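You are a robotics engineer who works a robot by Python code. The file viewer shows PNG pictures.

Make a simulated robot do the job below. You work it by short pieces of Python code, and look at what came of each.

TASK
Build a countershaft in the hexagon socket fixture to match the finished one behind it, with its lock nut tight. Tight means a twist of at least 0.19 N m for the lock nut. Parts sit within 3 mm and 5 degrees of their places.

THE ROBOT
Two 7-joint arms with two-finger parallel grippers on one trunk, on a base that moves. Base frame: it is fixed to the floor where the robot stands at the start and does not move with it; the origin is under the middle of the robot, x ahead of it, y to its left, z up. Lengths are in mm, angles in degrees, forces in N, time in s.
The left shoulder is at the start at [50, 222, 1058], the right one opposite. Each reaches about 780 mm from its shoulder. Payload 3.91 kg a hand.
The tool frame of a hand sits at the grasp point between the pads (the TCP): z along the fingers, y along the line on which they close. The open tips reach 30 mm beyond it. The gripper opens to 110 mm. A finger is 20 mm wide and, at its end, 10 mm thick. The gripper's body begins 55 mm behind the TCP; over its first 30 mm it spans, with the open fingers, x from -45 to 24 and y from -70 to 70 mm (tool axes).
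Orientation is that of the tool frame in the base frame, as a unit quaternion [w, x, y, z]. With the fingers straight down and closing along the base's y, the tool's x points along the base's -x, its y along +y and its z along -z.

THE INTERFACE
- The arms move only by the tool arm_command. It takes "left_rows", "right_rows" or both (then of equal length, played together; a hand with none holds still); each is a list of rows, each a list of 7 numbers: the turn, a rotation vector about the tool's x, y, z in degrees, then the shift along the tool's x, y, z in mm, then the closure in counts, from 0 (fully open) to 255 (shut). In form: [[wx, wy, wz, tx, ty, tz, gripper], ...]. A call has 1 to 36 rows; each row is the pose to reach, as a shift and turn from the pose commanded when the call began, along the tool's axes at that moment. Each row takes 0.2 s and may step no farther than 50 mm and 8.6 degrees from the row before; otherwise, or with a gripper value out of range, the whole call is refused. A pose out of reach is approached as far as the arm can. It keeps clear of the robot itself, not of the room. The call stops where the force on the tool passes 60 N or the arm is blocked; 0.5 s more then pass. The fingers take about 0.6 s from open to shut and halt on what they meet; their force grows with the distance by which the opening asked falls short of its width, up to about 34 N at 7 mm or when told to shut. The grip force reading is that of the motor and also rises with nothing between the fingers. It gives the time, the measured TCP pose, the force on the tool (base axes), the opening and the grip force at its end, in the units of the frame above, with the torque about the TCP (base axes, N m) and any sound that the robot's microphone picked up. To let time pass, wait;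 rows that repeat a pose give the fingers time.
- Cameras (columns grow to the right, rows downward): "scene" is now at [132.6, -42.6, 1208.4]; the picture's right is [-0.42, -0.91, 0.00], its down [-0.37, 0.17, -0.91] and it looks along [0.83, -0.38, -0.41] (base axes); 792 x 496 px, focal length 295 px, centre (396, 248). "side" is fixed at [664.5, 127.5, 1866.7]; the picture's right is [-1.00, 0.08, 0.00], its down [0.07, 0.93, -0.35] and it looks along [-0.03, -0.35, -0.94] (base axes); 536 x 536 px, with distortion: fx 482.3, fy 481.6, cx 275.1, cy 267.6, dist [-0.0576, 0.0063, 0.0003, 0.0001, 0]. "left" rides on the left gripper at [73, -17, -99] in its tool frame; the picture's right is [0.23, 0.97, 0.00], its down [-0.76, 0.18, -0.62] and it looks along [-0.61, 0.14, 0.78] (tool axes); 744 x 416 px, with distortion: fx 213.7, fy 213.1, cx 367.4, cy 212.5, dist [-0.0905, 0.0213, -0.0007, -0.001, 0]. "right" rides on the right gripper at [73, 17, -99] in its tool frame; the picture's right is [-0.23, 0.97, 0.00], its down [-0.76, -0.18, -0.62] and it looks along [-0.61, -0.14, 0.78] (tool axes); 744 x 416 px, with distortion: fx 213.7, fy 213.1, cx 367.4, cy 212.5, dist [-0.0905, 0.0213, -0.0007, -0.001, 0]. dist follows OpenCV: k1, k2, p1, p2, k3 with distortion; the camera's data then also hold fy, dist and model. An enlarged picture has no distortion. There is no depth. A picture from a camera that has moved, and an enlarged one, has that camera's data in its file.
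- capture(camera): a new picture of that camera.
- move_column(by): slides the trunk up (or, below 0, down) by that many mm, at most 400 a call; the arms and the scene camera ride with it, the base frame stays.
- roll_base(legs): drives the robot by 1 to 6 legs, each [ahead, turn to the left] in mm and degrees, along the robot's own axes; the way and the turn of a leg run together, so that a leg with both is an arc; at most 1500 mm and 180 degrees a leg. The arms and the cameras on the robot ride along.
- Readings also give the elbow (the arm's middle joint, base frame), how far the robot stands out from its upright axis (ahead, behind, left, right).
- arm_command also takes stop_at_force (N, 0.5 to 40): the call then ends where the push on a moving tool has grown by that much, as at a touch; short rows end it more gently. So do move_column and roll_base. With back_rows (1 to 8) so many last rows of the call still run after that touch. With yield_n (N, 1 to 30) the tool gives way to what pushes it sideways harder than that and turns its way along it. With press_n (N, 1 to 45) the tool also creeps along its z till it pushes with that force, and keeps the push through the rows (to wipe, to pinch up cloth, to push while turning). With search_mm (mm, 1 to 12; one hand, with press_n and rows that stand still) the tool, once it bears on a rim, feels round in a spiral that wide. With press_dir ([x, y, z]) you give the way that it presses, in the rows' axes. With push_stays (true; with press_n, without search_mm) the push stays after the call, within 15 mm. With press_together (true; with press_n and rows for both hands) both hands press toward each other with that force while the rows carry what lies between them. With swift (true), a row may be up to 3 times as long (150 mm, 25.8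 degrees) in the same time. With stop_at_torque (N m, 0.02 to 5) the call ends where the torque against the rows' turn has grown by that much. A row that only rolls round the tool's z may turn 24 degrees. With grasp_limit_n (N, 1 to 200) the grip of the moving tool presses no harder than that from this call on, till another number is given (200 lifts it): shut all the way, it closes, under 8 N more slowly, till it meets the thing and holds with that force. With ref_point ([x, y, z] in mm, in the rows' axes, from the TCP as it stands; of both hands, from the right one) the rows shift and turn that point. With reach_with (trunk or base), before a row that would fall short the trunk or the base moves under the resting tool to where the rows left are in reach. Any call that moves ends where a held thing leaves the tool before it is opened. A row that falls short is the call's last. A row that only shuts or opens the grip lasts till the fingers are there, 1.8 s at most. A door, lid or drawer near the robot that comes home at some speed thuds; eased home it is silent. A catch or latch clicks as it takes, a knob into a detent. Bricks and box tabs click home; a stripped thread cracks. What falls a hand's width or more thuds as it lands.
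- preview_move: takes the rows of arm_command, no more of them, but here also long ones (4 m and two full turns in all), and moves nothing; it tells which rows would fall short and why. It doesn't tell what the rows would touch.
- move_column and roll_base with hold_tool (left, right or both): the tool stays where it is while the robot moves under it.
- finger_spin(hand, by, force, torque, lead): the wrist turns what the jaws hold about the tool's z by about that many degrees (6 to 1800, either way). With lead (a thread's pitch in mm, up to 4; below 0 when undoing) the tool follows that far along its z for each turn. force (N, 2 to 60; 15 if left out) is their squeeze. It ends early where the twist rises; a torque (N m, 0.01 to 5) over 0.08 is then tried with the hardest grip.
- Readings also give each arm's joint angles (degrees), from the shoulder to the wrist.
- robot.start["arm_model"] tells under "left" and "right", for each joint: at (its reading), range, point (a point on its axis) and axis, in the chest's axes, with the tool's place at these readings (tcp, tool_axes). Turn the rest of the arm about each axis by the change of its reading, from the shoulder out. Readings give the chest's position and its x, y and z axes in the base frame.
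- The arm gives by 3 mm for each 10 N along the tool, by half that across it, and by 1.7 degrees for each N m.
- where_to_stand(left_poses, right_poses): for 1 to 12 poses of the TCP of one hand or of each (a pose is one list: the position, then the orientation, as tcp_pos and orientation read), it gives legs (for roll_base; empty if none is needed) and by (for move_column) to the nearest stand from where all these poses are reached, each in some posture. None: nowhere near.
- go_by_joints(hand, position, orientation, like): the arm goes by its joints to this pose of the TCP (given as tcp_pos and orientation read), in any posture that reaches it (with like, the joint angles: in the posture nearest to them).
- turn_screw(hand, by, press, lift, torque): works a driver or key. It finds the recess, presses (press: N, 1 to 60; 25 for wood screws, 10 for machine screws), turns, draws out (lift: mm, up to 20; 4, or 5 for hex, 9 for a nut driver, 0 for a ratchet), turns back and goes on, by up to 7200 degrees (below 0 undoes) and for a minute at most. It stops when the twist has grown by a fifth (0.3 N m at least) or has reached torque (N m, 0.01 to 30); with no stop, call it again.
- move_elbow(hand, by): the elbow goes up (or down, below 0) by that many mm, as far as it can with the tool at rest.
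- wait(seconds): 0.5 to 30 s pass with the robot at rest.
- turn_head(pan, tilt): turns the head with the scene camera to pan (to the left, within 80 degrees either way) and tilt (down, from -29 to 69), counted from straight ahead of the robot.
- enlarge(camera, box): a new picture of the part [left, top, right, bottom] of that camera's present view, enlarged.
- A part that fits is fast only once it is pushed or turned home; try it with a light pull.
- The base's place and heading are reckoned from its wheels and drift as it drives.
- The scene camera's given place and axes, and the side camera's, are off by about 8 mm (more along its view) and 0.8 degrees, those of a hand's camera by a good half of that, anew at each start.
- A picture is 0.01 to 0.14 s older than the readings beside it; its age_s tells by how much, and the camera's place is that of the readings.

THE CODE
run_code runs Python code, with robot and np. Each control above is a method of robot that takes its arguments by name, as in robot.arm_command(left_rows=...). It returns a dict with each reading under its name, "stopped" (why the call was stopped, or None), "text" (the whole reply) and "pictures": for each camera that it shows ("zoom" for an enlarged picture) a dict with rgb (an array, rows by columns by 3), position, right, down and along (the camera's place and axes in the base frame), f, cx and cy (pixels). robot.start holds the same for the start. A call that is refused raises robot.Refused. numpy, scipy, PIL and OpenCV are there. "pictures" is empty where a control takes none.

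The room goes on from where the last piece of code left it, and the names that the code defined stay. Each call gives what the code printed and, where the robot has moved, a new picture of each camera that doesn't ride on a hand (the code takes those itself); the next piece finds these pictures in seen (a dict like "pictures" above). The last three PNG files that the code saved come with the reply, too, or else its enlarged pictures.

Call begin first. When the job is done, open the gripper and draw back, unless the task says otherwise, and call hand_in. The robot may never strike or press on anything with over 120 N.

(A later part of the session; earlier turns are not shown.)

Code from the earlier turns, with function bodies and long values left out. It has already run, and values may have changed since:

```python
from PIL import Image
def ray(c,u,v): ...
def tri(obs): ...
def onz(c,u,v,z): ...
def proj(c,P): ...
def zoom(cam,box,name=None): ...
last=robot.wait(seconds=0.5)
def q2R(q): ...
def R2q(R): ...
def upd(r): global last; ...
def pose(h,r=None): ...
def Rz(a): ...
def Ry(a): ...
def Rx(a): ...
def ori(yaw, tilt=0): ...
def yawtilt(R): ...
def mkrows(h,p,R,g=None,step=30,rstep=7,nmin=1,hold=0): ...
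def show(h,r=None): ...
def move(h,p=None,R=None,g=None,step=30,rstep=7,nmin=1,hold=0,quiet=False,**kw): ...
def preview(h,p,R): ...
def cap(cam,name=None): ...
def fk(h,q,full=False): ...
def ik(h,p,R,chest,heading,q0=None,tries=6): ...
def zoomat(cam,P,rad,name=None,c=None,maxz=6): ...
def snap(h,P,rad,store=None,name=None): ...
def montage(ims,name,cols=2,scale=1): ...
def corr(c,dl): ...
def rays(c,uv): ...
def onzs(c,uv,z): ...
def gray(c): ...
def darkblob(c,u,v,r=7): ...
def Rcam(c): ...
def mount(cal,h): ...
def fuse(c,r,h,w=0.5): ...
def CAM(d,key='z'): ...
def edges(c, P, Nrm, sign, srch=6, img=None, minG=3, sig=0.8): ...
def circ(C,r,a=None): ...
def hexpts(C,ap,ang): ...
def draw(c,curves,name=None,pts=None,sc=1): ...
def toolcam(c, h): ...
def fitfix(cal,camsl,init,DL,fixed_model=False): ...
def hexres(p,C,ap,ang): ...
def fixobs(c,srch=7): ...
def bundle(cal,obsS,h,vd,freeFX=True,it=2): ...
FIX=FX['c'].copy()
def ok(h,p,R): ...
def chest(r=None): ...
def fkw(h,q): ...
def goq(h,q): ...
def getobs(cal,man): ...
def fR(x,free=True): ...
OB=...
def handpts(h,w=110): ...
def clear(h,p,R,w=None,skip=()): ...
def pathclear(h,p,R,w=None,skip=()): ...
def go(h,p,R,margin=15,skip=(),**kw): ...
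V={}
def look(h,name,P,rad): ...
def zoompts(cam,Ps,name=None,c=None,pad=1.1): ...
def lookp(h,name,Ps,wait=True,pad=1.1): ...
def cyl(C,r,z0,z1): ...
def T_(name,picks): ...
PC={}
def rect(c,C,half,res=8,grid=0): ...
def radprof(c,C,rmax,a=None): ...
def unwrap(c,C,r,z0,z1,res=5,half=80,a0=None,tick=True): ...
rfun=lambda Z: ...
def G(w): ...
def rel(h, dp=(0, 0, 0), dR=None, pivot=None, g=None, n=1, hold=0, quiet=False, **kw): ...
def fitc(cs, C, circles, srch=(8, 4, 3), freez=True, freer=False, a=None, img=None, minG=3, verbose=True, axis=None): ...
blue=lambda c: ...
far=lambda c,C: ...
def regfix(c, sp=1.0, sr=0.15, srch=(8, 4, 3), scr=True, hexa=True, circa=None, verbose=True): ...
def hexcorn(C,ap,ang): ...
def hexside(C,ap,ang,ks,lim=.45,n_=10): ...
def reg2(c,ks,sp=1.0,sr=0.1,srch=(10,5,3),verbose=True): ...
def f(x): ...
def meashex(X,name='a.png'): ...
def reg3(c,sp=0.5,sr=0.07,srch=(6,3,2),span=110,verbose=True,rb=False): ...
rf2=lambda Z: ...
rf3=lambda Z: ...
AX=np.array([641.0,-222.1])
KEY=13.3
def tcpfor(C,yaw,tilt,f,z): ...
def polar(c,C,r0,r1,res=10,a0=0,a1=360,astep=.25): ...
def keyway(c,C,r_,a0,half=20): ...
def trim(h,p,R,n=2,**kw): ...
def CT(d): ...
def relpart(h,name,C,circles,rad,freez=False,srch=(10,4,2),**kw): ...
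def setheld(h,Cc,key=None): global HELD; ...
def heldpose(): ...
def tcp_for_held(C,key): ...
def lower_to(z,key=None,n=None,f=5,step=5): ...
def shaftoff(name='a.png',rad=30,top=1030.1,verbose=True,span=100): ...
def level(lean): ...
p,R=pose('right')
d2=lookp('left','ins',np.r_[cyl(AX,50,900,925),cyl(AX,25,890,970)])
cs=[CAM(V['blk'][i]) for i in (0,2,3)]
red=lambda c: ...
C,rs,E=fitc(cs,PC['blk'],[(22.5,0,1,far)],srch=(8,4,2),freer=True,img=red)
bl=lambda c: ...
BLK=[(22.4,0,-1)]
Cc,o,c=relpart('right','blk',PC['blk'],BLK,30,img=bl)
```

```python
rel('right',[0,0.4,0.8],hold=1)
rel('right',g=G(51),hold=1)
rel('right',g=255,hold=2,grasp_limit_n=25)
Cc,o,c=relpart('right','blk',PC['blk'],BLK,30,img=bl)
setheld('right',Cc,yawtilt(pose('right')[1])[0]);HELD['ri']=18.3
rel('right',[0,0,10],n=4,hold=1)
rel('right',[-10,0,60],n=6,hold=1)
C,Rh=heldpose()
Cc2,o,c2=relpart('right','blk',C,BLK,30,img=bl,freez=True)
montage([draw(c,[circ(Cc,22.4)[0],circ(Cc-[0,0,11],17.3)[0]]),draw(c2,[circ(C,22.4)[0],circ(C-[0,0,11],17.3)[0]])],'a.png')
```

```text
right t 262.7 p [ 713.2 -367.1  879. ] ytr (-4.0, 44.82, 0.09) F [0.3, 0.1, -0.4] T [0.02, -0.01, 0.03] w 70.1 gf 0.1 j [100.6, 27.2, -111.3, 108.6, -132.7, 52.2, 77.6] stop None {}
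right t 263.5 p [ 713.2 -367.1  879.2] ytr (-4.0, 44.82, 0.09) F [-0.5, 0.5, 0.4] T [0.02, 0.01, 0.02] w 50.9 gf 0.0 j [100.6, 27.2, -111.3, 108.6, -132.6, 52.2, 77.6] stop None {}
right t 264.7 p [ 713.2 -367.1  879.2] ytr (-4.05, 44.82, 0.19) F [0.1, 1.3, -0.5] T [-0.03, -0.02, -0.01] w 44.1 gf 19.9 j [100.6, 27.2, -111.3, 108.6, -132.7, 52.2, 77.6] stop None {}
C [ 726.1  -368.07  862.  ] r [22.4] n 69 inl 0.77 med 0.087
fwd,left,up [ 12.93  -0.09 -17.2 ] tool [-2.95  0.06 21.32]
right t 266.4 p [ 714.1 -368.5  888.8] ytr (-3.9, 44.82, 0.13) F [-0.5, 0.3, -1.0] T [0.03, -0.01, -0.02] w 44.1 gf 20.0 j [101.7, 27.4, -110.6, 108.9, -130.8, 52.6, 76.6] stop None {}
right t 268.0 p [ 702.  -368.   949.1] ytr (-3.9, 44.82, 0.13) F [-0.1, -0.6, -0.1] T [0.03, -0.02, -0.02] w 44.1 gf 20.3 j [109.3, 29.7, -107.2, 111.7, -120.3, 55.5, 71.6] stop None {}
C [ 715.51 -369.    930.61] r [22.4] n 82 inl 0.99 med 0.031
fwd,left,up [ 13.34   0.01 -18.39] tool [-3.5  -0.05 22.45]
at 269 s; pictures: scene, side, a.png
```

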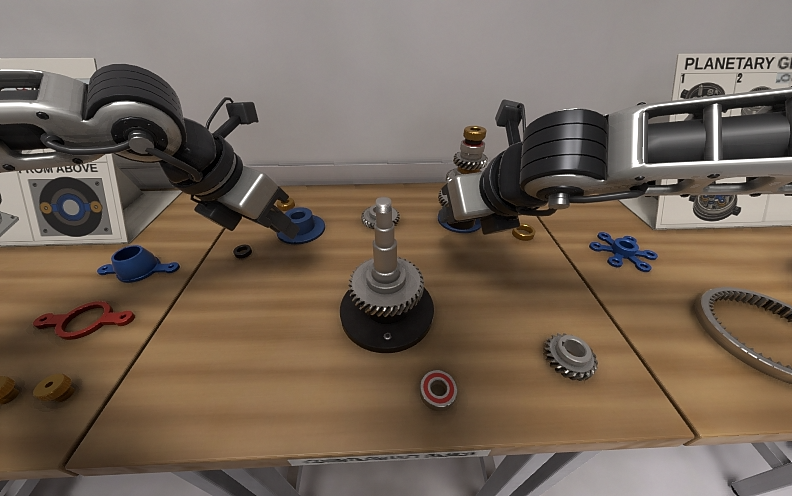

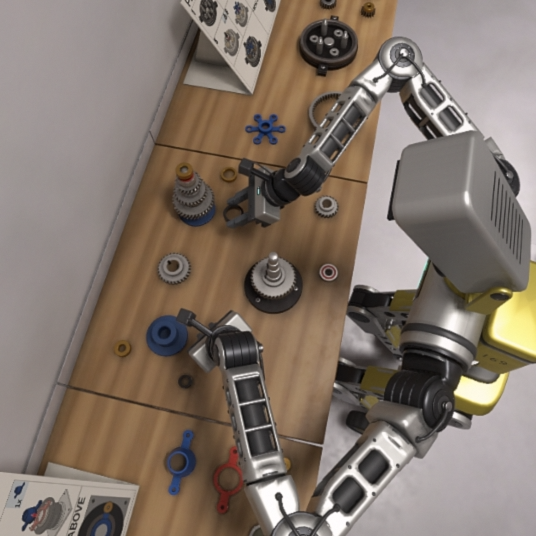

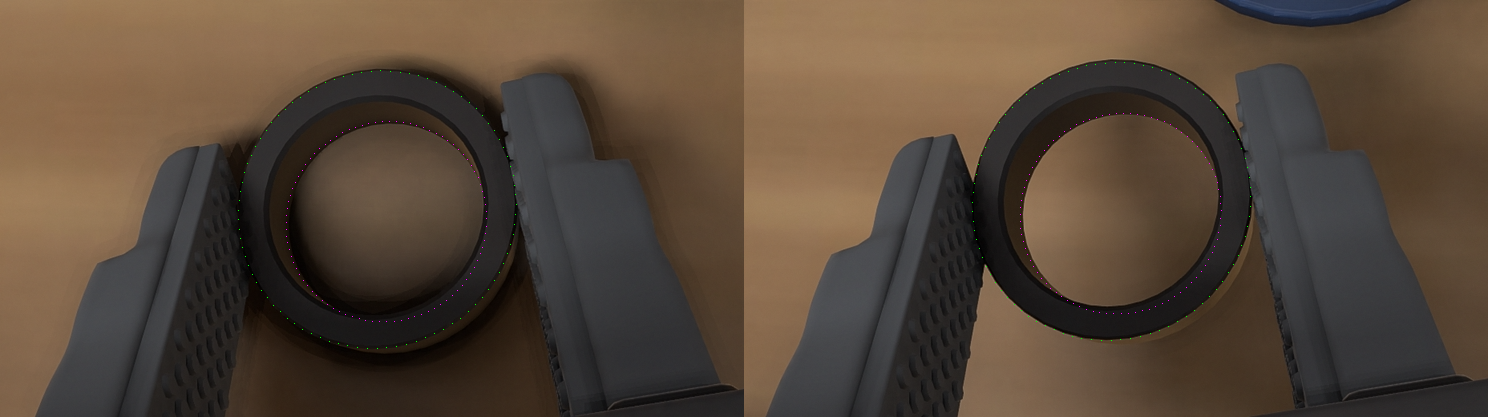

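```python
p,R=pose('right');YW=-4
go('right',[670,-350,1085],R,step=20)
p,R=tcp_for_held([*AX,1066],YW);go('right',p,R,step=15)
def centre(tol=0.4,its=3,key=None,name='a.png',gain=.8,**kw):
    h=HELD['h']
    for it in range(its+1):
        off,k,lean=shaftoff(name,verbose=False,**kw)
        if (np.hypot(*off)<tol and it>0) or it==its: break
        rel(h,[-off[0]*gain,-off[1]*gain,0],(Rz(0 if key is None else key-k)@level(lean)) if it==0 else None,pivot=heldpose()[0],n=2,hold=1,quiet=True)
    return off
centre(tol=1,its=1,span=180)
r=rel('right',[0,0,1000-heldpose()[0][2]],n=12,hold=1,stop_at_force=3)
assert not r['stopped']
centre(tol=0.6,its=2)
r=rel('right',[0,0,955-heldpose()[0][2]],n=14,hold=1,stop_at_force=3)
centre(tol=0.5,its=2)
d2=lookp('left','ins',np.r_[cyl(AX,30,915,940),cyl(AX,25,915,990)],False);Image.fromarray(d2['z']['rgb']).save('b.png')
```

```text
right t 270.6 p [ 671.3 -349.4 1084.9] ytr (-3.9, 44.82, 0.13) F [-0.1, 0.0, -0.9] T [-0.02, 0.05, 0.01] w 44.1 gf 20.5 j [124.5, 31.1, -96.9, 111.0, -97.3, 65.5, 62.1] stop None {}
right t 273.1 p [ 627.4 -220.5 1085.3] ytr (-4.05, 44.82, 0.19) F [-0.1, 0.2, -1.0] T [-0.03, 0.01, -0.01] w 44.1 gf 19.8 j [130.7, 13.8, -91.6, 116.4, -95.9, 72.3, 85.2] stop None {}
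off [-0.56  0.52] z 1067.7 key -3.9 lean deg [-0.  0.] F [-0.1, -0.5, -1.4] T [0.02, 0.03, -0.02]
off [0.49 0.11] z 1067.6 key -3.9 lean deg [-0.  0.] F [0.3, 0.3, -0.6] T [0.0, -0.01, 0.03]
right t 278.0 p [ 629.3 -222.2 1016.4] ytr (-3.9, 44.82, 0.13) F [0.1, 0.5, -0.8] T [0.04, -0.03, -0.02] w 44.1 gf 20.2 j [125.3, 11.6, -99.0, 122.2, -107.8, 69.1, 95.0] stop None {}
off [ 2.03 -0.81] z 999.2 key -3.9 lean deg [-0.  0.] F [-0.2, 0.2, -0.9] T [0.0, 0.04, -0.01]
off [ 0.09 -0.1 ] z 999.9 key -3.9 lean deg [ 0.11 -0.  ] F [-0.5, 0.1, -0.4] T [0.0, 0.02, 0.01]
right t 283.0 p [ 628.  -221.   971.7] ytr (-3.9, 44.71, 0.13) F [0.2, -0.5, -1.4] T [0.01, 0.01, -0.02] w 44.1 gf 20.3 j [120.6, 9.3, -103.4, 124.6, -116.5, 69.3, 101.4] stop None {}
off [0.15 0.3 ] z 954.5 key -3.9 lean deg [ 0.11 -0.  ] F [-0.3, -0.3, -1.1] T [-0.03, 0.03, 0.01]
off [0.18 0.28] z 954.6 key -3.9 lean deg [ 0.11 -0.  ] F [-0.2, -0.9, -1.2] T [0.01, 0.0, 0.0]
at 285 s; pictures: scene, side, a.png, b.png
```

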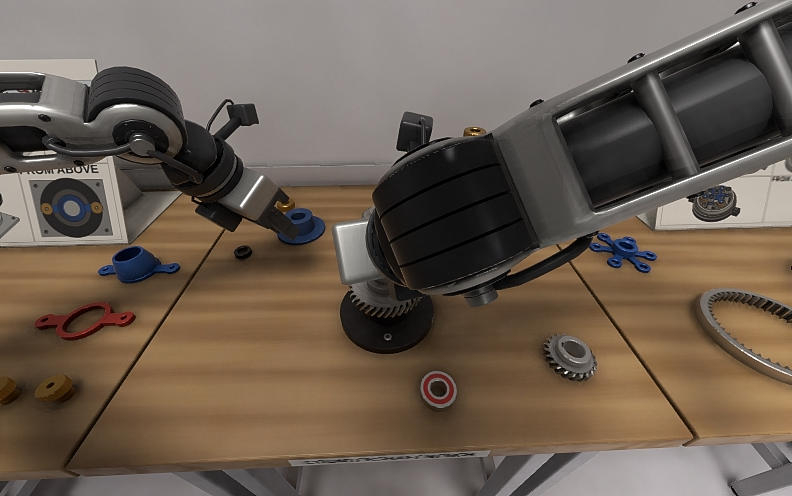

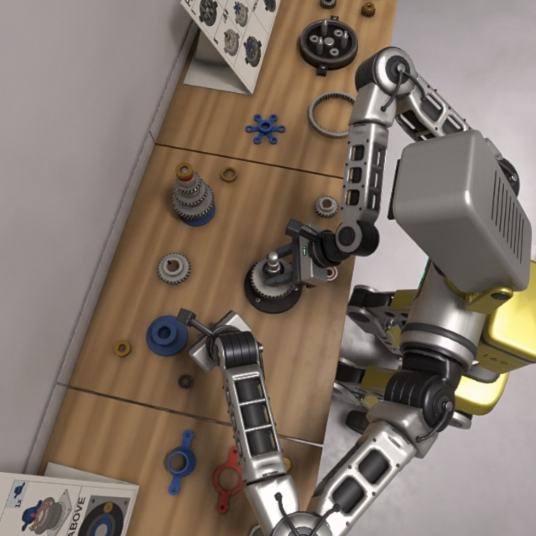

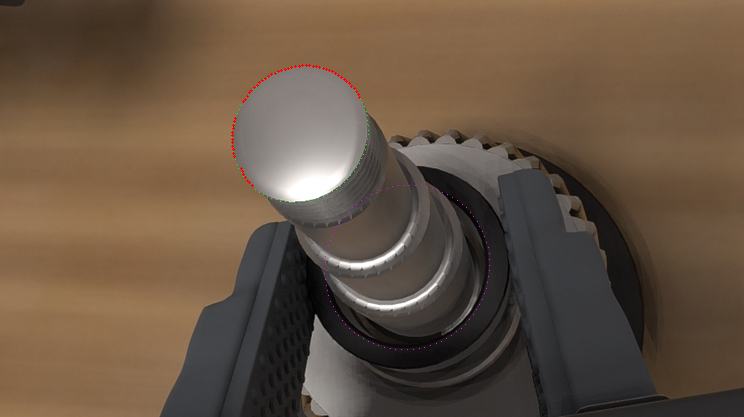

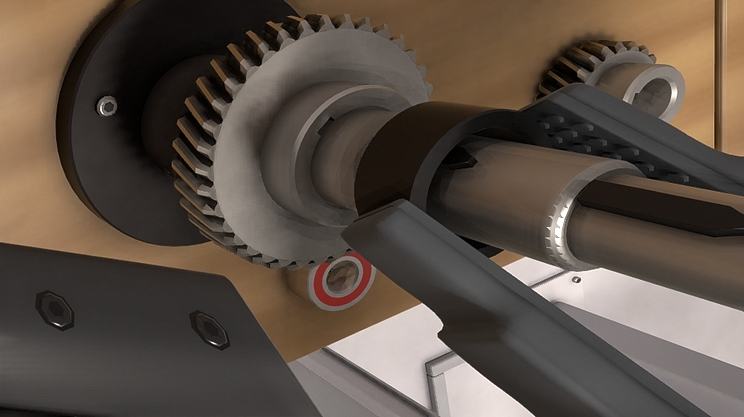

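```python
r=rel('right',[0,0,-22],n=20,hold=1,stop_at_force=4)
print(heldpose()[0])
d2=lookp('left','ins',np.r_[cyl(AX,30,915,940),cyl(AX,25,915,970)]);Image.fromarray(d2['z']['rgb']).save('b.png');show('right')
```

```text
right t 288.8 p [ 627.9 -220.   953.9] ytr (-4.26, 45.18, 0.09) F [0.1, -0.2, 0.2] T [0.02, -0.04, 0.03] w 44.1 gf 20.0 j [119.7, 8.2, -105.4, 125.1, -119.3, 69.1, 104.1] stop stopped in row 18 (right hand): the force on the tool changed by as much as was asked; the commanded pose now lies on the row's line, as far along as the tool got {}
[ 640.9  -221.05  936.78]
right t 289.3 p [ 627.8 -220.   953.9] ytr (-4.26, 45.18, 0.09) F [2.4, 0.1, 0.6] T [-0.02, -0.05, 0.0] w 44.1 gf 20.5 j [119.7, 8.2, -105.4, 125.2, -119.4, 69.2, 104.2] stop None {}
at 289 s; pictures: scene, side, b.png
```

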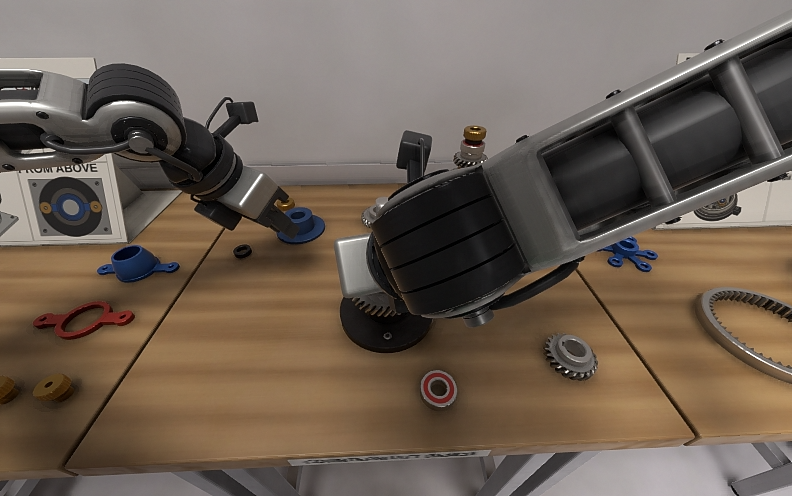

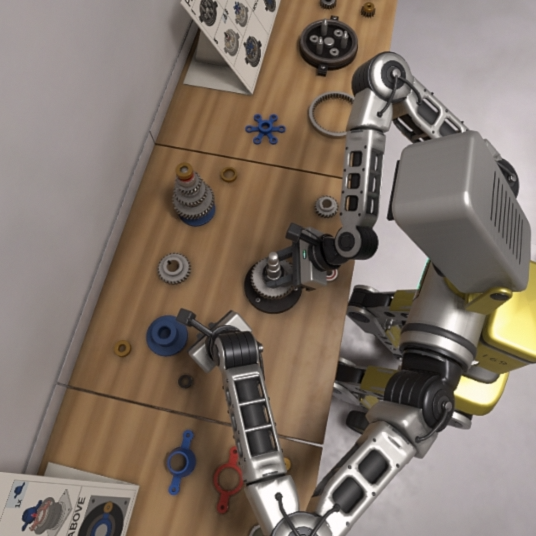

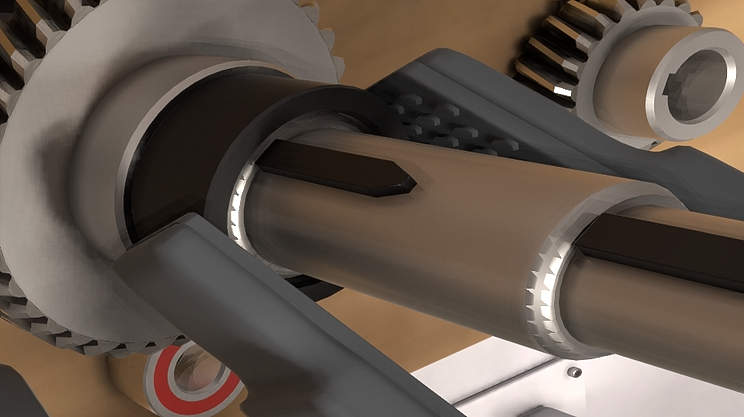

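```python
rel('right',g=G(70),hold=1)
p,R=pose('right');rel('right',-R[:,2]*70,n=7)
OB['stack']=[(FIX[:2],[(899,915,48),(915,937,25),(937,975,16),(975,1031,13)])]
go('right',[600,-380,1010],ori(0,40))
go('right',[600,-450,1000],ori(0,30))
go('left',[790,-130,1040],ori(-50,15),g=G(66))
go('left',[855,-275,1000],ori(-49,0),step=20)
go('left',[861,-280.6,940],ori(-49,0),step=15)
d=lookp('left','mid',cyl(PC['mid'],42,850,876))
cs=[CAM(d) for d in V['mid']]
C,rs,E=fitc(cs,PC['mid'],[(14.9,0,0),(21.2,0,0)],srch=(6,3,2),freer=True)
print(radprof(cs[2],C,40))
draw(cs[2],[circ(C,rs[0])[0],circ(C,rs[1])[0],circ(C-[0,0,10],22)[0],circ(C-[0,0,10],31.9)[0]],'a.png',sc=2);
```

```text
right t 290.0 p [ 626.4 -219.5  955.5] ytr (-4.26, 45.18, 0.09) F [-0.1, -0.2, 0.5] T [0.07, 0.0, 0.0] w 69.7 gf 0.0 j [119.7, 8.1, -105.3, 125.4, -119.4, 69.3, 104.4] stop None {}
right t 291.8 p [ 577.5 -216.4 1005. ] ytr (-4.26, 45.23, 0.09) F [0.2, -0.4, -0.2] T [-0.03, 0.0, 0.04] w 69.7 gf 0.1 j [126.4, 12.5, -95.9, 133.0, -108.4, 74.5, 104.5] stop None {}
Traceback (most recent call last):
  File "code63", line 5, in <module>
    go('right',[600,-380,1010],ori(0,40))
    ~~^^^^^^^^^^^^^^^^^^^^^^^^^^^^^^^^^^^
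  File "code25", line 39, in go
    assert m>=margin,('clearance',k,m)
           ^^^^^^^^^
AssertionError: ('clearance', 'stack', 13.3)
at 292 s; pictures: scene, side
```

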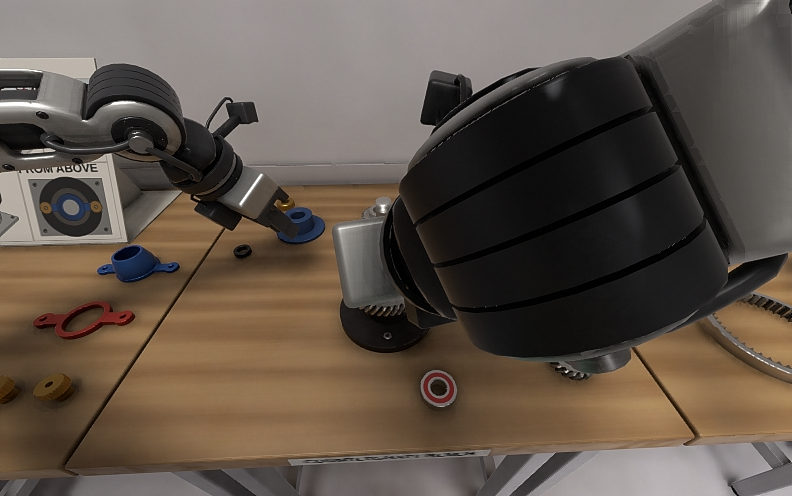

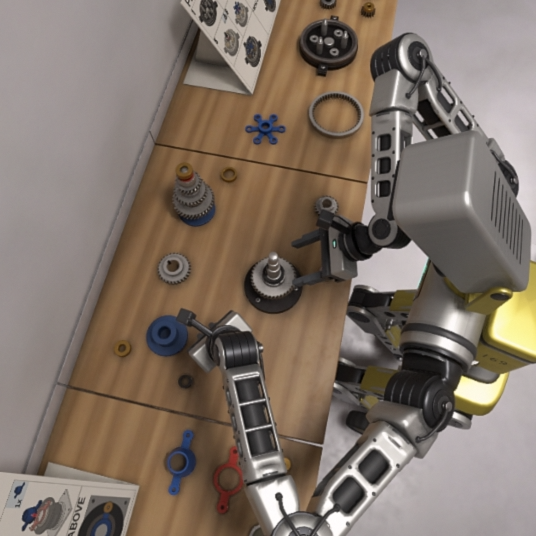

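```python
go('right',[565,-300,1005],ori(-3,42))
go('right',[600,-450,1000],ori(0,30))
go('left',[790,-130,1040],ori(-50,15),g=G(66))
go('left',[855,-275,1000],ori(-49,0),step=20)
go('left',[861,-280.6,940],ori(-49,0),step=15)
d=lookp('left','mid',cyl(PC['mid'],42,850,876))
cs=[CAM(d) for d in V['mid']]
C,rs,E=fitc(cs,PC['mid'],[(14.9,0,0),(21.2,0,0)],srch=(6,3,2),freer=True)
print(radprof(cs[2],C,40))
draw(cs[2],[circ(C,rs[0])[0],circ(C,rs[1])[0],circ(C-[0,0,10],22)[0],circ(C-[0,0,10],31.9)[0]],'a.png',sc=2);
```

```text
right t 292.8 p [ 564.8 -300.  1003.5] ytr (-2.72, 42.09, 0.06) F [-0.1, -0.3, 0.1] T [0.01, 0.0, 0.04] w 69.7 gf 0.1 j [124.9, 33.4, -99.7, 138.8, -106.4, 68.5, 87.5] stop None {}
right t 294.6 p [ 599.1 -448.3 1000.2] ytr (-0.33, 29.66, -0.09) F [0.5, 0.2, 0.4] T [-0.03, -0.01, 0.0] w 69.7 gf 0.0 j [121.2, 51.4, -105.7, 117.8, -87.2, 65.6, 39.4] stop None {}
left t 295.8 p [ 788.9 -128.5 1039.4] ytr (-49.86, 15.02, -0.14) F [-0.3, 1.0, -0.1] T [0.0, -0.04, 0.0] w 66.1 gf 0.0 j [132.4, 49.8, -114.7, 100.8, -69.1, 80.8, 25.1] stop None {}
left t 298.0 p [ 853.6 -276.1  998.7] ytr (-49.18, 0.0, 0.0) F [-0.3, -0.2, -0.2] T [-0.02, 0.01, -0.01] w 66.1 gf 0.1 j [110.8, 7.8, -112.9, 38.7, -62.0, 94.3, 7.2] stop None {}
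left t 299.2 p [ 861.6 -278.9  942.4] ytr (-49.03, 0.1, -0.05) F [0.2, -0.9, 0.1] T [0.01, -0.05, 0.02] w 66.1 gf 0.1 j [105.3, 8.4, -113.8, 40.1, -64.1, 88.2, 7.7] stop None {}
C [ 860.51 -280.56  875.16] r [15.1  20.93] n 432 inl 0.9 med 0.074
[(np.float64(13.9), 38), (np.float64(14.6), -12), (np.float64(15.1), 304), (np.float64(15.25), 355), (np.float64(21.05), -328), (np.float64(21.45), 26), (np.float64(21.6), 119)]
at 300 s; pictures: scene, side, a.png
```

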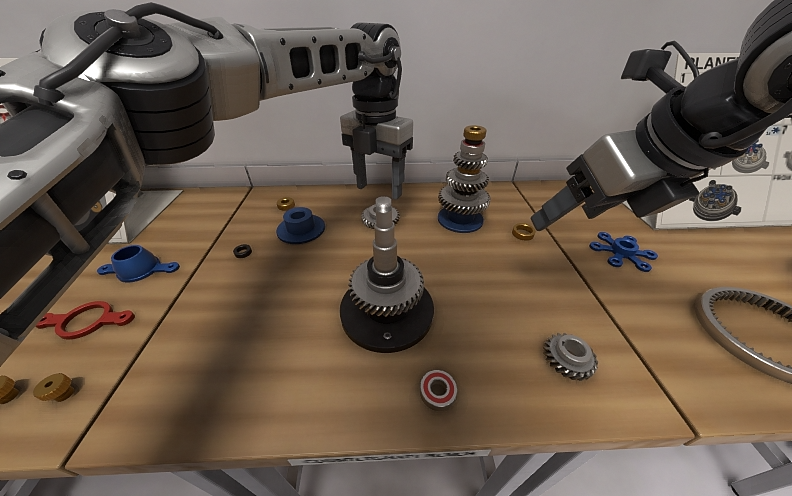

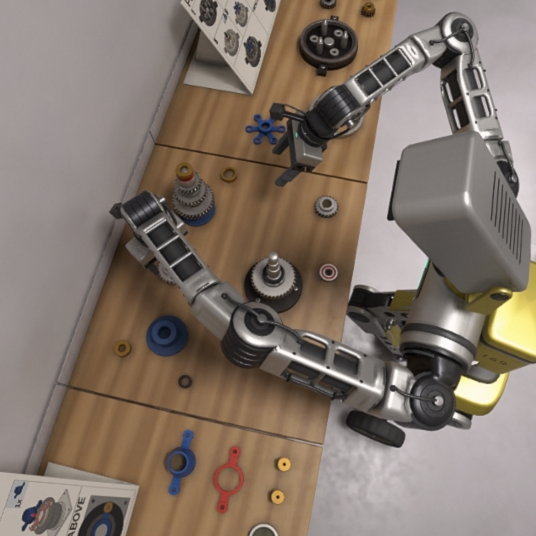

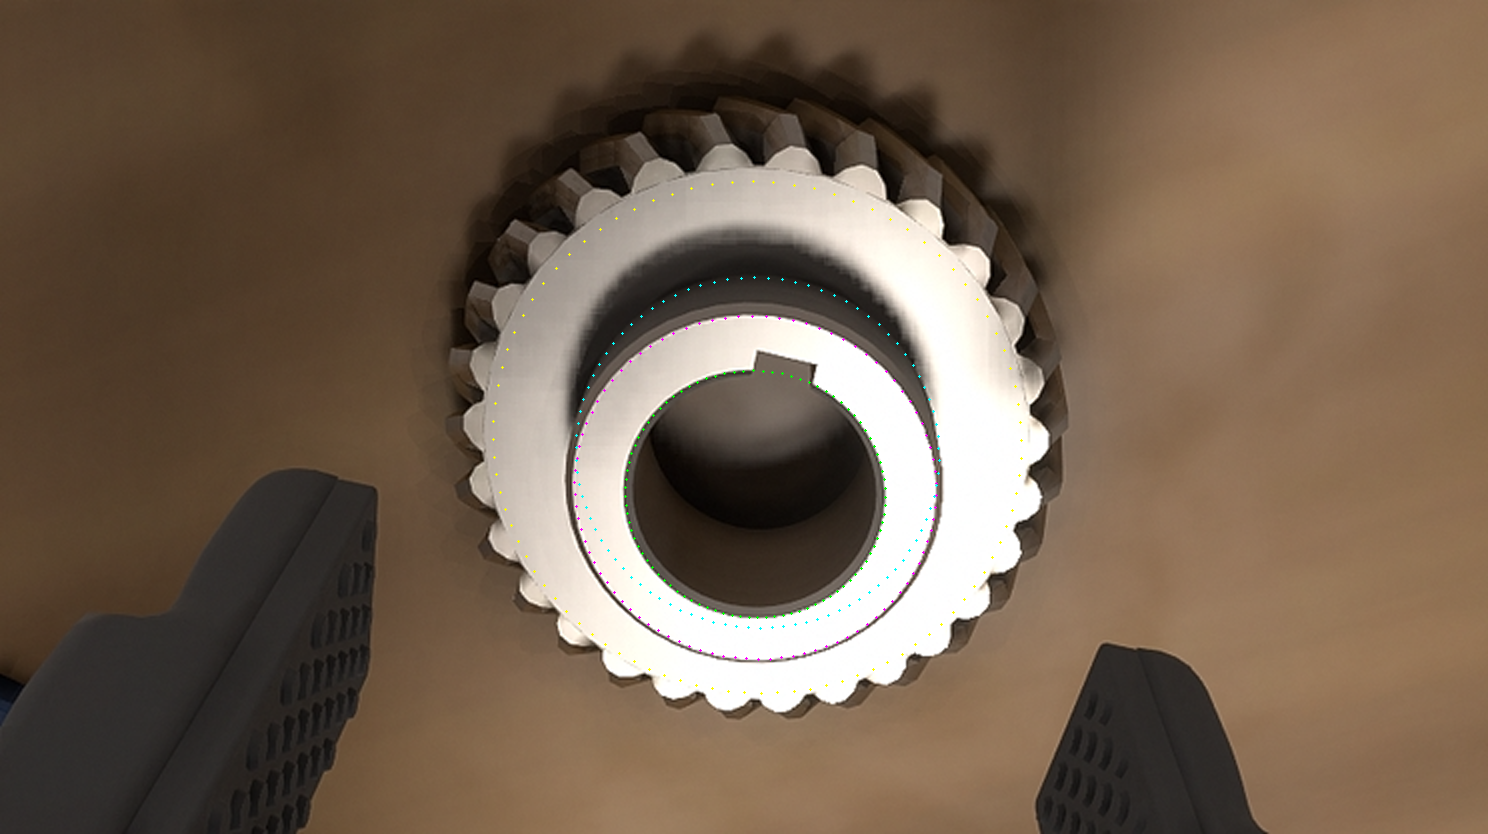

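```python
PC['mid']=np.array([860.5,-280.6,875.6]);MID=[(15.2,0,1),(21.1,0,-1)]
print(last['left_elbow'])
trim('left',[*PC['mid'][:2],912],ori(-49,0),n=6,hold=1,stop_at_force=4)
Cc,o,c=relpart('left','mid',PC['mid'],MID,36)
r=rel('left',Rz(-49)@[o[0],o[1],0]+[0,0,-22],n=18,stop_at_force=3)
rel('left',[0,0,1.3],hold=1)
Cc,o,c=relpart('left','mid',PC['mid'],MID,36);print(keyway(c,Cc,16.1,-49,25))
draw(c,[circ(Cc,15.2)[0],circ(Cc,21.1)[0]],'a.png');print(last['left_elbow'])
```

```text
[688.2, -47.4, 1131.2]
left t 301.4 p [ 861.8 -281.   911.5] ytr (-49.03, -0.31, 0.14) F [0.7, -0.6, 0.7] T [0.01, 0.01, -0.01] w 66.1 gf 0.0 j [102.3, 8.2, -114.2, 40.5, -64.9, 85.7, 8.1] stop None {}
C [ 861.64 -279.54  875.6 ] r [15.2 21.1] n 167 inl 0.92 med 0.14
fwd,left,up [ -1.23   1.12 -36.2 ] tool [-1.03 -1.21 36.2 ]
left t 306.0 p [ 861.3 -281.3  892.3] ytr (-49.03, -0.31, 0.14) F [0.7, -0.1, 0.5] T [-0.02, -0.01, 0.03] w 66.1 gf 0.0 j [100.9, 8.9, -114.5, 41.9, -65.6, 83.7, 8.8] stop stopped in row 18 (left hand): the force on the tool changed by as much as was asked; the commanded pose now lies on the row's line, as far along as the tool got {}
left t 306.4 p [ 860.5 -281.   893.5] ytr (-49.03, -0.31, 0.14) F [0.6, 0.3, -0.1] T [0.0, 0.03, 0.01] w 66.1 gf 0.1 j [101.0, 8.9, -114.5, 41.9, -65.6, 83.8, 8.7] stop None {}
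C [ 861.88 -281.16  875.6 ] r [15.2 21.1] n 91 inl 0.79 med 0.148
fwd,left,up [  0.96   0.86 -18.2 ] tool [ 1.06 -0.91 18.19]
(np.float64(-61.2), np.float64(0.62))
[694.0, -46.6, 1109.2]
at 307 s; pictures: scene, side, a.png
```

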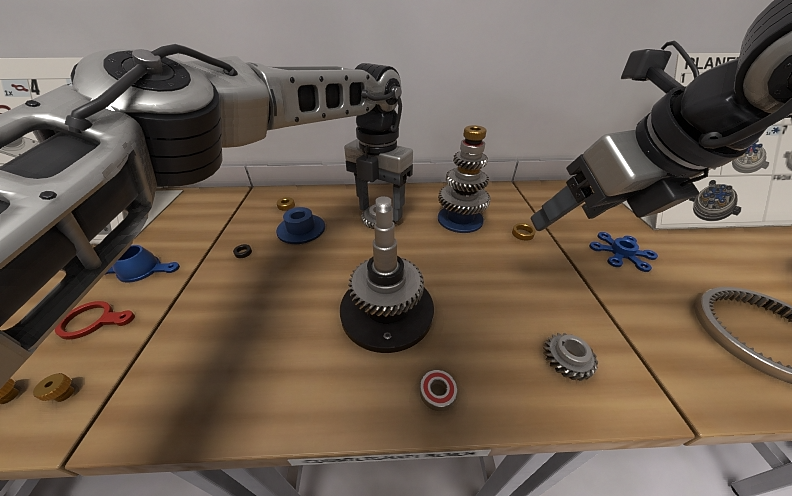

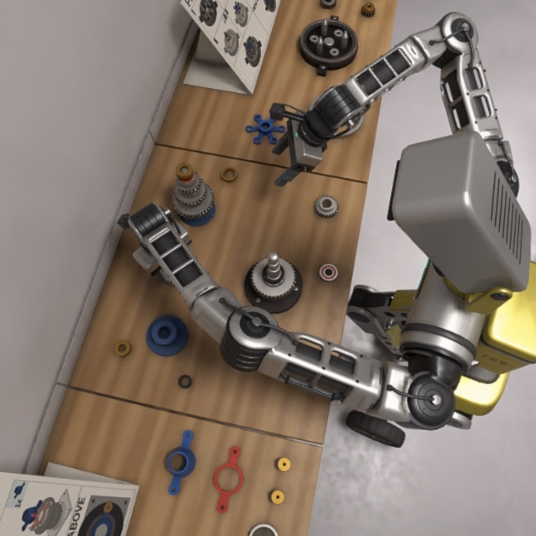

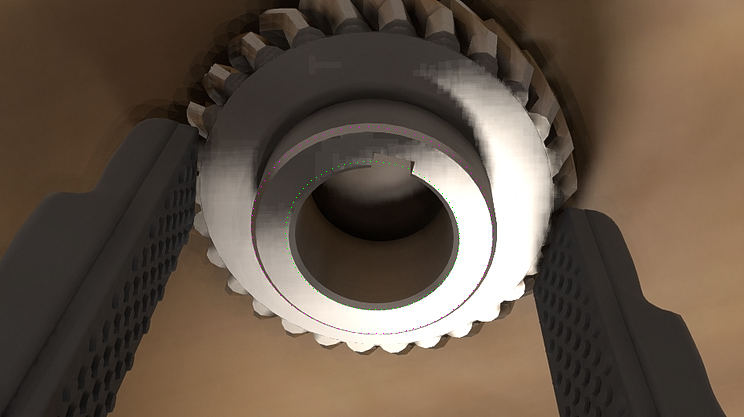

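```python
cs=[CAM(d) for d in V['mid']]
for c in cs[1:]:
    Cc,_,_=fitc([c],PC['mid'],[(15.2,0,0),(21.1,0,0)],srch=(8,4,2),freez=True)
    print(keyway(c,Cc,16.1,-49,25))
c=CT(V['mid'][-1]);Cc,_,_=fitc([c],[861.88,-281.16,875.6],[(15.2,0,0),(21.1,0,0)],srch=(3,2),freez=True)
im=draw(c,[circ(Cc,21.1)[0],circ(Cc-[0,0,10],22)[0],circ(Cc-[0,0,12],22)[0],circ(Cc-[0,0,10],33.1)[0],circ(Cc-[0,0,12],33.1)[0]],'a.png',sc=2);
print(Cc-pose('left')[0])
```

```text
C [ 861.36 -279.44  878.14] r [15.2 21.1] n 116 inl 0.83 med 0.1
(np.float64(-51.05), np.float64(6.61))
C [ 860.45 -280.29  874.65] r [15.2 21.1] n 168 inl 1.0 med 0.02
(np.float64(-49.15), np.float64(6.78))
C [ 860.64 -280.08  874.39] r [15.2 21.1] n 173 inl 0.96 med 0.026
(np.float64(-49.2), np.float64(6.8))
C [ 860.01 -279.96  873.83] r [15.2 21.1] n 154 inl 0.94 med 0.034
(np.float64(-60.65), np.float64(0.42))
C [ 860.39 -280.19  873.49] r [15.2 21.1] n 153 inl 0.93 med 0.035
[ -0.21   0.81 -20.31]
at 307 s; pictures: a.png
```

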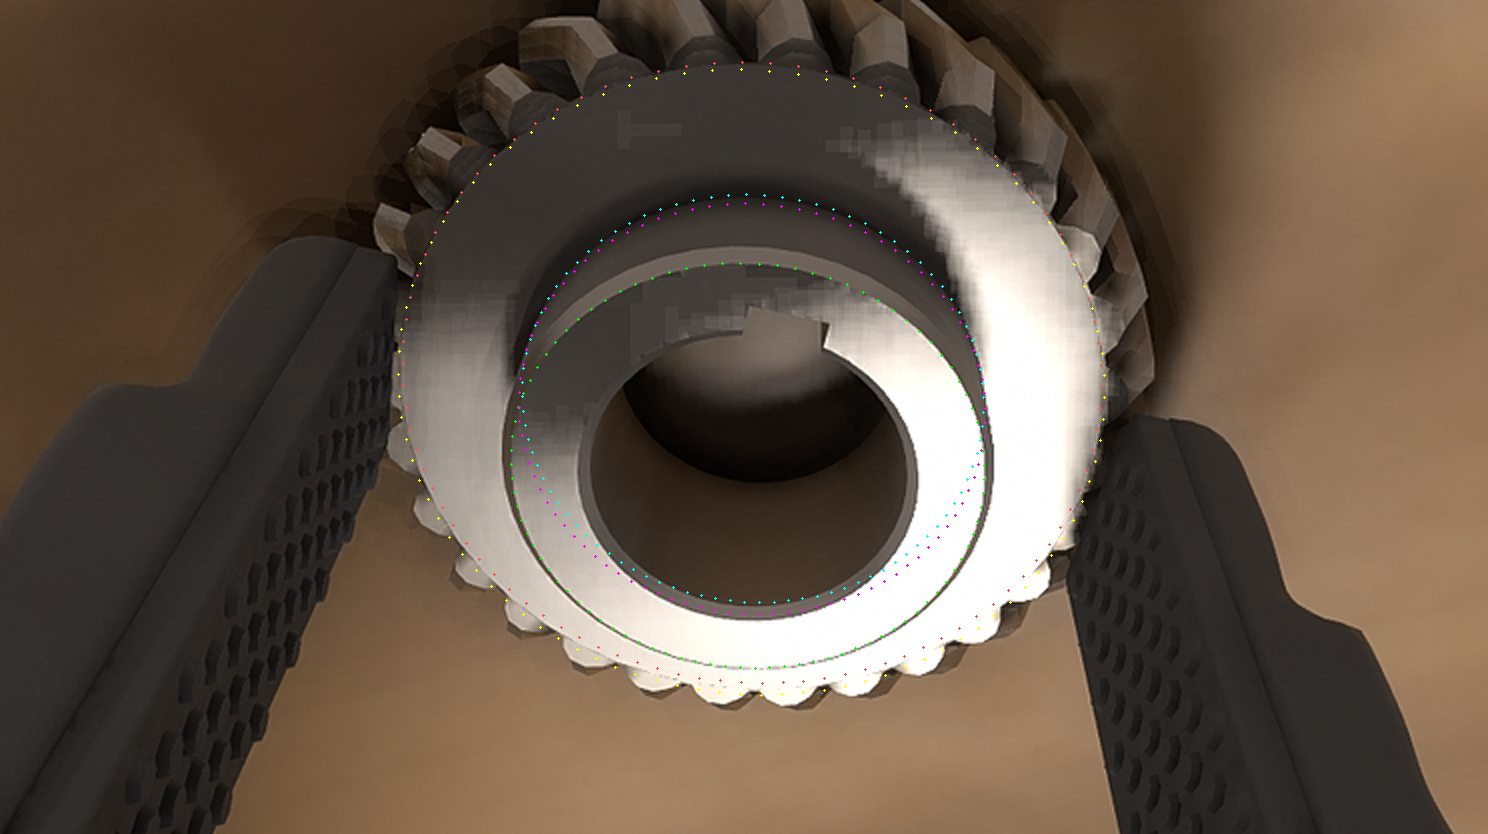

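```python
PC['mid']=np.array([860.4,-280.2,873.6]);MID=[(15.2,0,0),(21.1,0,0)]
rel('left',[0,0.7,1.3],hold=1)
rel('left',g=G(50),hold=1)
Cc,o,c=relpart('left','mid',PC['mid'],MID,36,freez=True,srch=(7,4,2))
assert np.hypot(*o[:2])<1.5 and o[2]<-20.5
rel('left',g=255,hold=2,grasp_limit_n=200)
Cc,o,c=relpart('left','mid',Cc,MID,36,freez=True,srch=(7,4,2))
setheld('left',Cc,-49.2);HELD['ri']=15.2
rel('left',[0,0,10],n=4,hold=1)
rel('left',[-10,5,50],n=6,hold=1)
C,Rh=heldpose()
Cc2,o,c2=relpart('left','mid',C,MID,36,freez=True,srch=(7,4,2));print(keyway(c2,Cc2,16.1,-49,25),np.degrees(np.arctan2(Rh[1,0],Rh[0,0])))
draw(c2,[circ(Cc2,15.2)[0],circ(Cc2-[0,0,10],33.1)[0]],'a.png');
```

```text
left t 307.4 p [ 861.8 -279.2  896.5] ytr (-49.03, -0.31, 0.14) F [0.5, 0.7, -0.2] T [-0.02, 0.02, -0.01] w 66.1 gf 0.1 j [101.2, 9.1, -114.4, 42.0, -65.5, 84.0, 8.7] stop None {}
left t 308.2 p [ 861.7 -279.2  896.5] ytr (-49.03, -0.31, 0.14) F [0.3, 0.0, 0.1] T [0.01, -0.01, -0.02] w 49.8 gf 0.1 j [101.2, 9.1, -114.4, 42.0, -65.5, 84.0, 8.7] stop None {}
C [ 861.07 -279.54  873.95] r [15.2 21.1] n 158 inl 0.96 med 0.035
fwd,left,up [ -0.22  -0.77 -22.55] tool [-0.1   0.72 22.56]
left t 309.7 p [ 861.5 -281.3  895.9] ytr (-49.03, -0.31, 0.14) F [-0.6, 1.1, 0.2] T [-0.01, 0.01, -0.04] w 43.7 gf 34.0 j [101.2, 9.0, -114.3, 41.9, -65.5, 84.0, 8.7] stop None {}
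C [ 861.28 -280.99  873.29] r [15.2 21.1] n 158 inl 0.96 med 0.036
fwd,left,up [ -0.38   0.04 -22.61] tool [-0.25 -0.1  22.61]
left t 311.4 p [ 860.6 -281.5  905.8] ytr (-49.03, -0.47, 0.34) F [0.3, 0.4, -4.2] T [0.01, -0.03, -0.01] w 43.7 gf 33.8 j [102.0, 8.6, -114.0, 41.3, -65.3, 85.2, 8.5] stop None {}
left t 313.1 p [ 850.5 -274.7  953.8] ytr (-49.03, -0.47, 0.34) F [-0.7, -0.8, -4.6] T [0.01, 0.01, 0.02] w 43.7 gf 33.8 j [107.4, 10.9, -112.5, 45.8, -64.3, 89.2, 10.8] stop None {}
C [ 850.17 -274.6   931.51] r [15.2 21.1] n 155 inl 0.99 med 0.036
fwd,left,up [ -0.38   0.02 -22.59] tool [-0.26 -0.08 22.6 ]
(np.float64(-60.55), np.float64(0.42)) -49.199935931227884
at 314 s; pictures: scene, side, a.png
```

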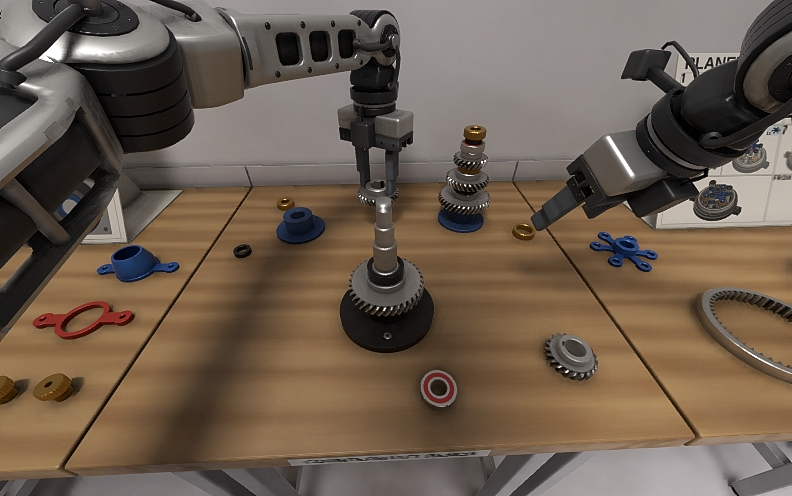

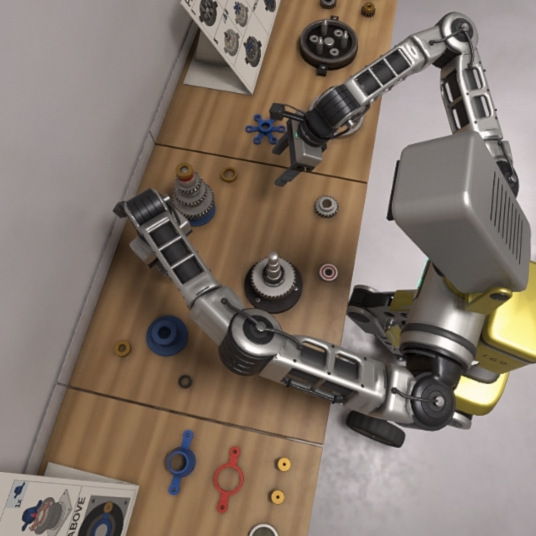

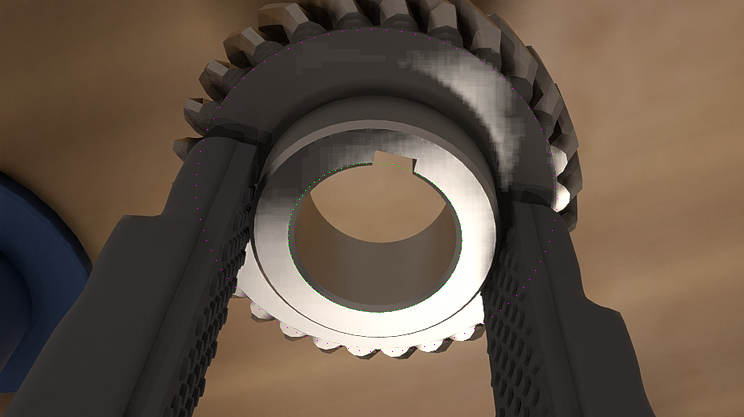

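```python
go('left',[800,-260,1105],ori(-40,0),step=15)
p,R=tcp_for_held([*AX,1080],KEY);go('left',p,R,step=12)
upd(robot.wait(seconds=0.5))
p,R=tcp_for_held([*AX,1062],KEY);trim('left',p,R,n=4,hold=1)
zs=zoompts('scene',cyl(AX,45,990,1075),'b.png')
C,Rh=heldpose();print(C)
assert np.linalg.norm(C[:2]-AX)<3
r=rel('left',[*(AX-C[:2])*.7,1026-C[2]],n=10,hold=1,stop_at_force=4)
centre(tol=0.5,its=2,key=KEY,span=90)
C,Rh=heldpose();d=V['ins'][-1];c=CT(d)
kw=np.array([C+Rh@[x,s_*3.38,0] for s_ in(-1,1) for x in np.arange(14,17.6,.5)])
ky=np.array([np.r_[AX,z]+Rz(KEY)@[13.5,s_*3,0] for s_ in(-1,1) for z in np.arange(975,990,1)])
draw(c,[kw,ky,circ([*AX,1030.1],8)[0]],'a.png',sc=2);
```

```text
left t 316.3 p [ 798.9 -260.  1106.8] ytr (-39.77, 0.22, -0.08) F [-0.4, -0.1, -4.5] T [0.01, -0.02, 0.03] w 43.7 gf 33.9 j [123.0, 11.4, -107.4, 48.3, -59.2, 104.0, 24.5] stop None {}
left t 319.5 p [ 641.1 -222.6 1102.2] ytr (13.44, -0.47, 0.06) F [0.9, 0.2, -4.6] T [-0.03, 0.02, 0.01] w 43.7 gf 34.3 j [141.9, 22.5, -112.2, 93.5, -42.9, 89.9, 103.3] stop None {}
left t 321.2 p [ 640.9 -221.6 1084.8] ytr (13.67, -0.34, -0.04) F [1.3, 0.9, -3.7] T [0.0, 0.0, -0.02] w 43.7 gf 34.2 j [140.8, 23.1, -113.0, 95.9, -44.1, 87.5, 104.3] stop None {}
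[ 640.5  -221.58 1062.19]
left t 323.7 p [ 642.7 -222.7 1048.1] ytr (13.67, -0.46, -0.05) F [-0.3, -0.1, -3.7] T [-0.01, -0.02, -0.04] w 43.7 gf 34.1 j [138.2, 23.7, -114.7, 100.3, -47.1, 82.4, 106.1] stop None {}
off [ 1.15 -1.  ] z 1025.5 key 13.5 lean deg [ 0.18 -0.16] F [-0.2, 0.1, -4.4] T [0.0, 0.01, 0.02]
off [0.36 0.31] z 1025.8 key 13.5 lean deg [-0.31  0.13] F [0.3, 0.5, -4.0] T [0.01, -0.05, 0.03]
at 325 s; pictures: scene, side, b.png, a.png
```

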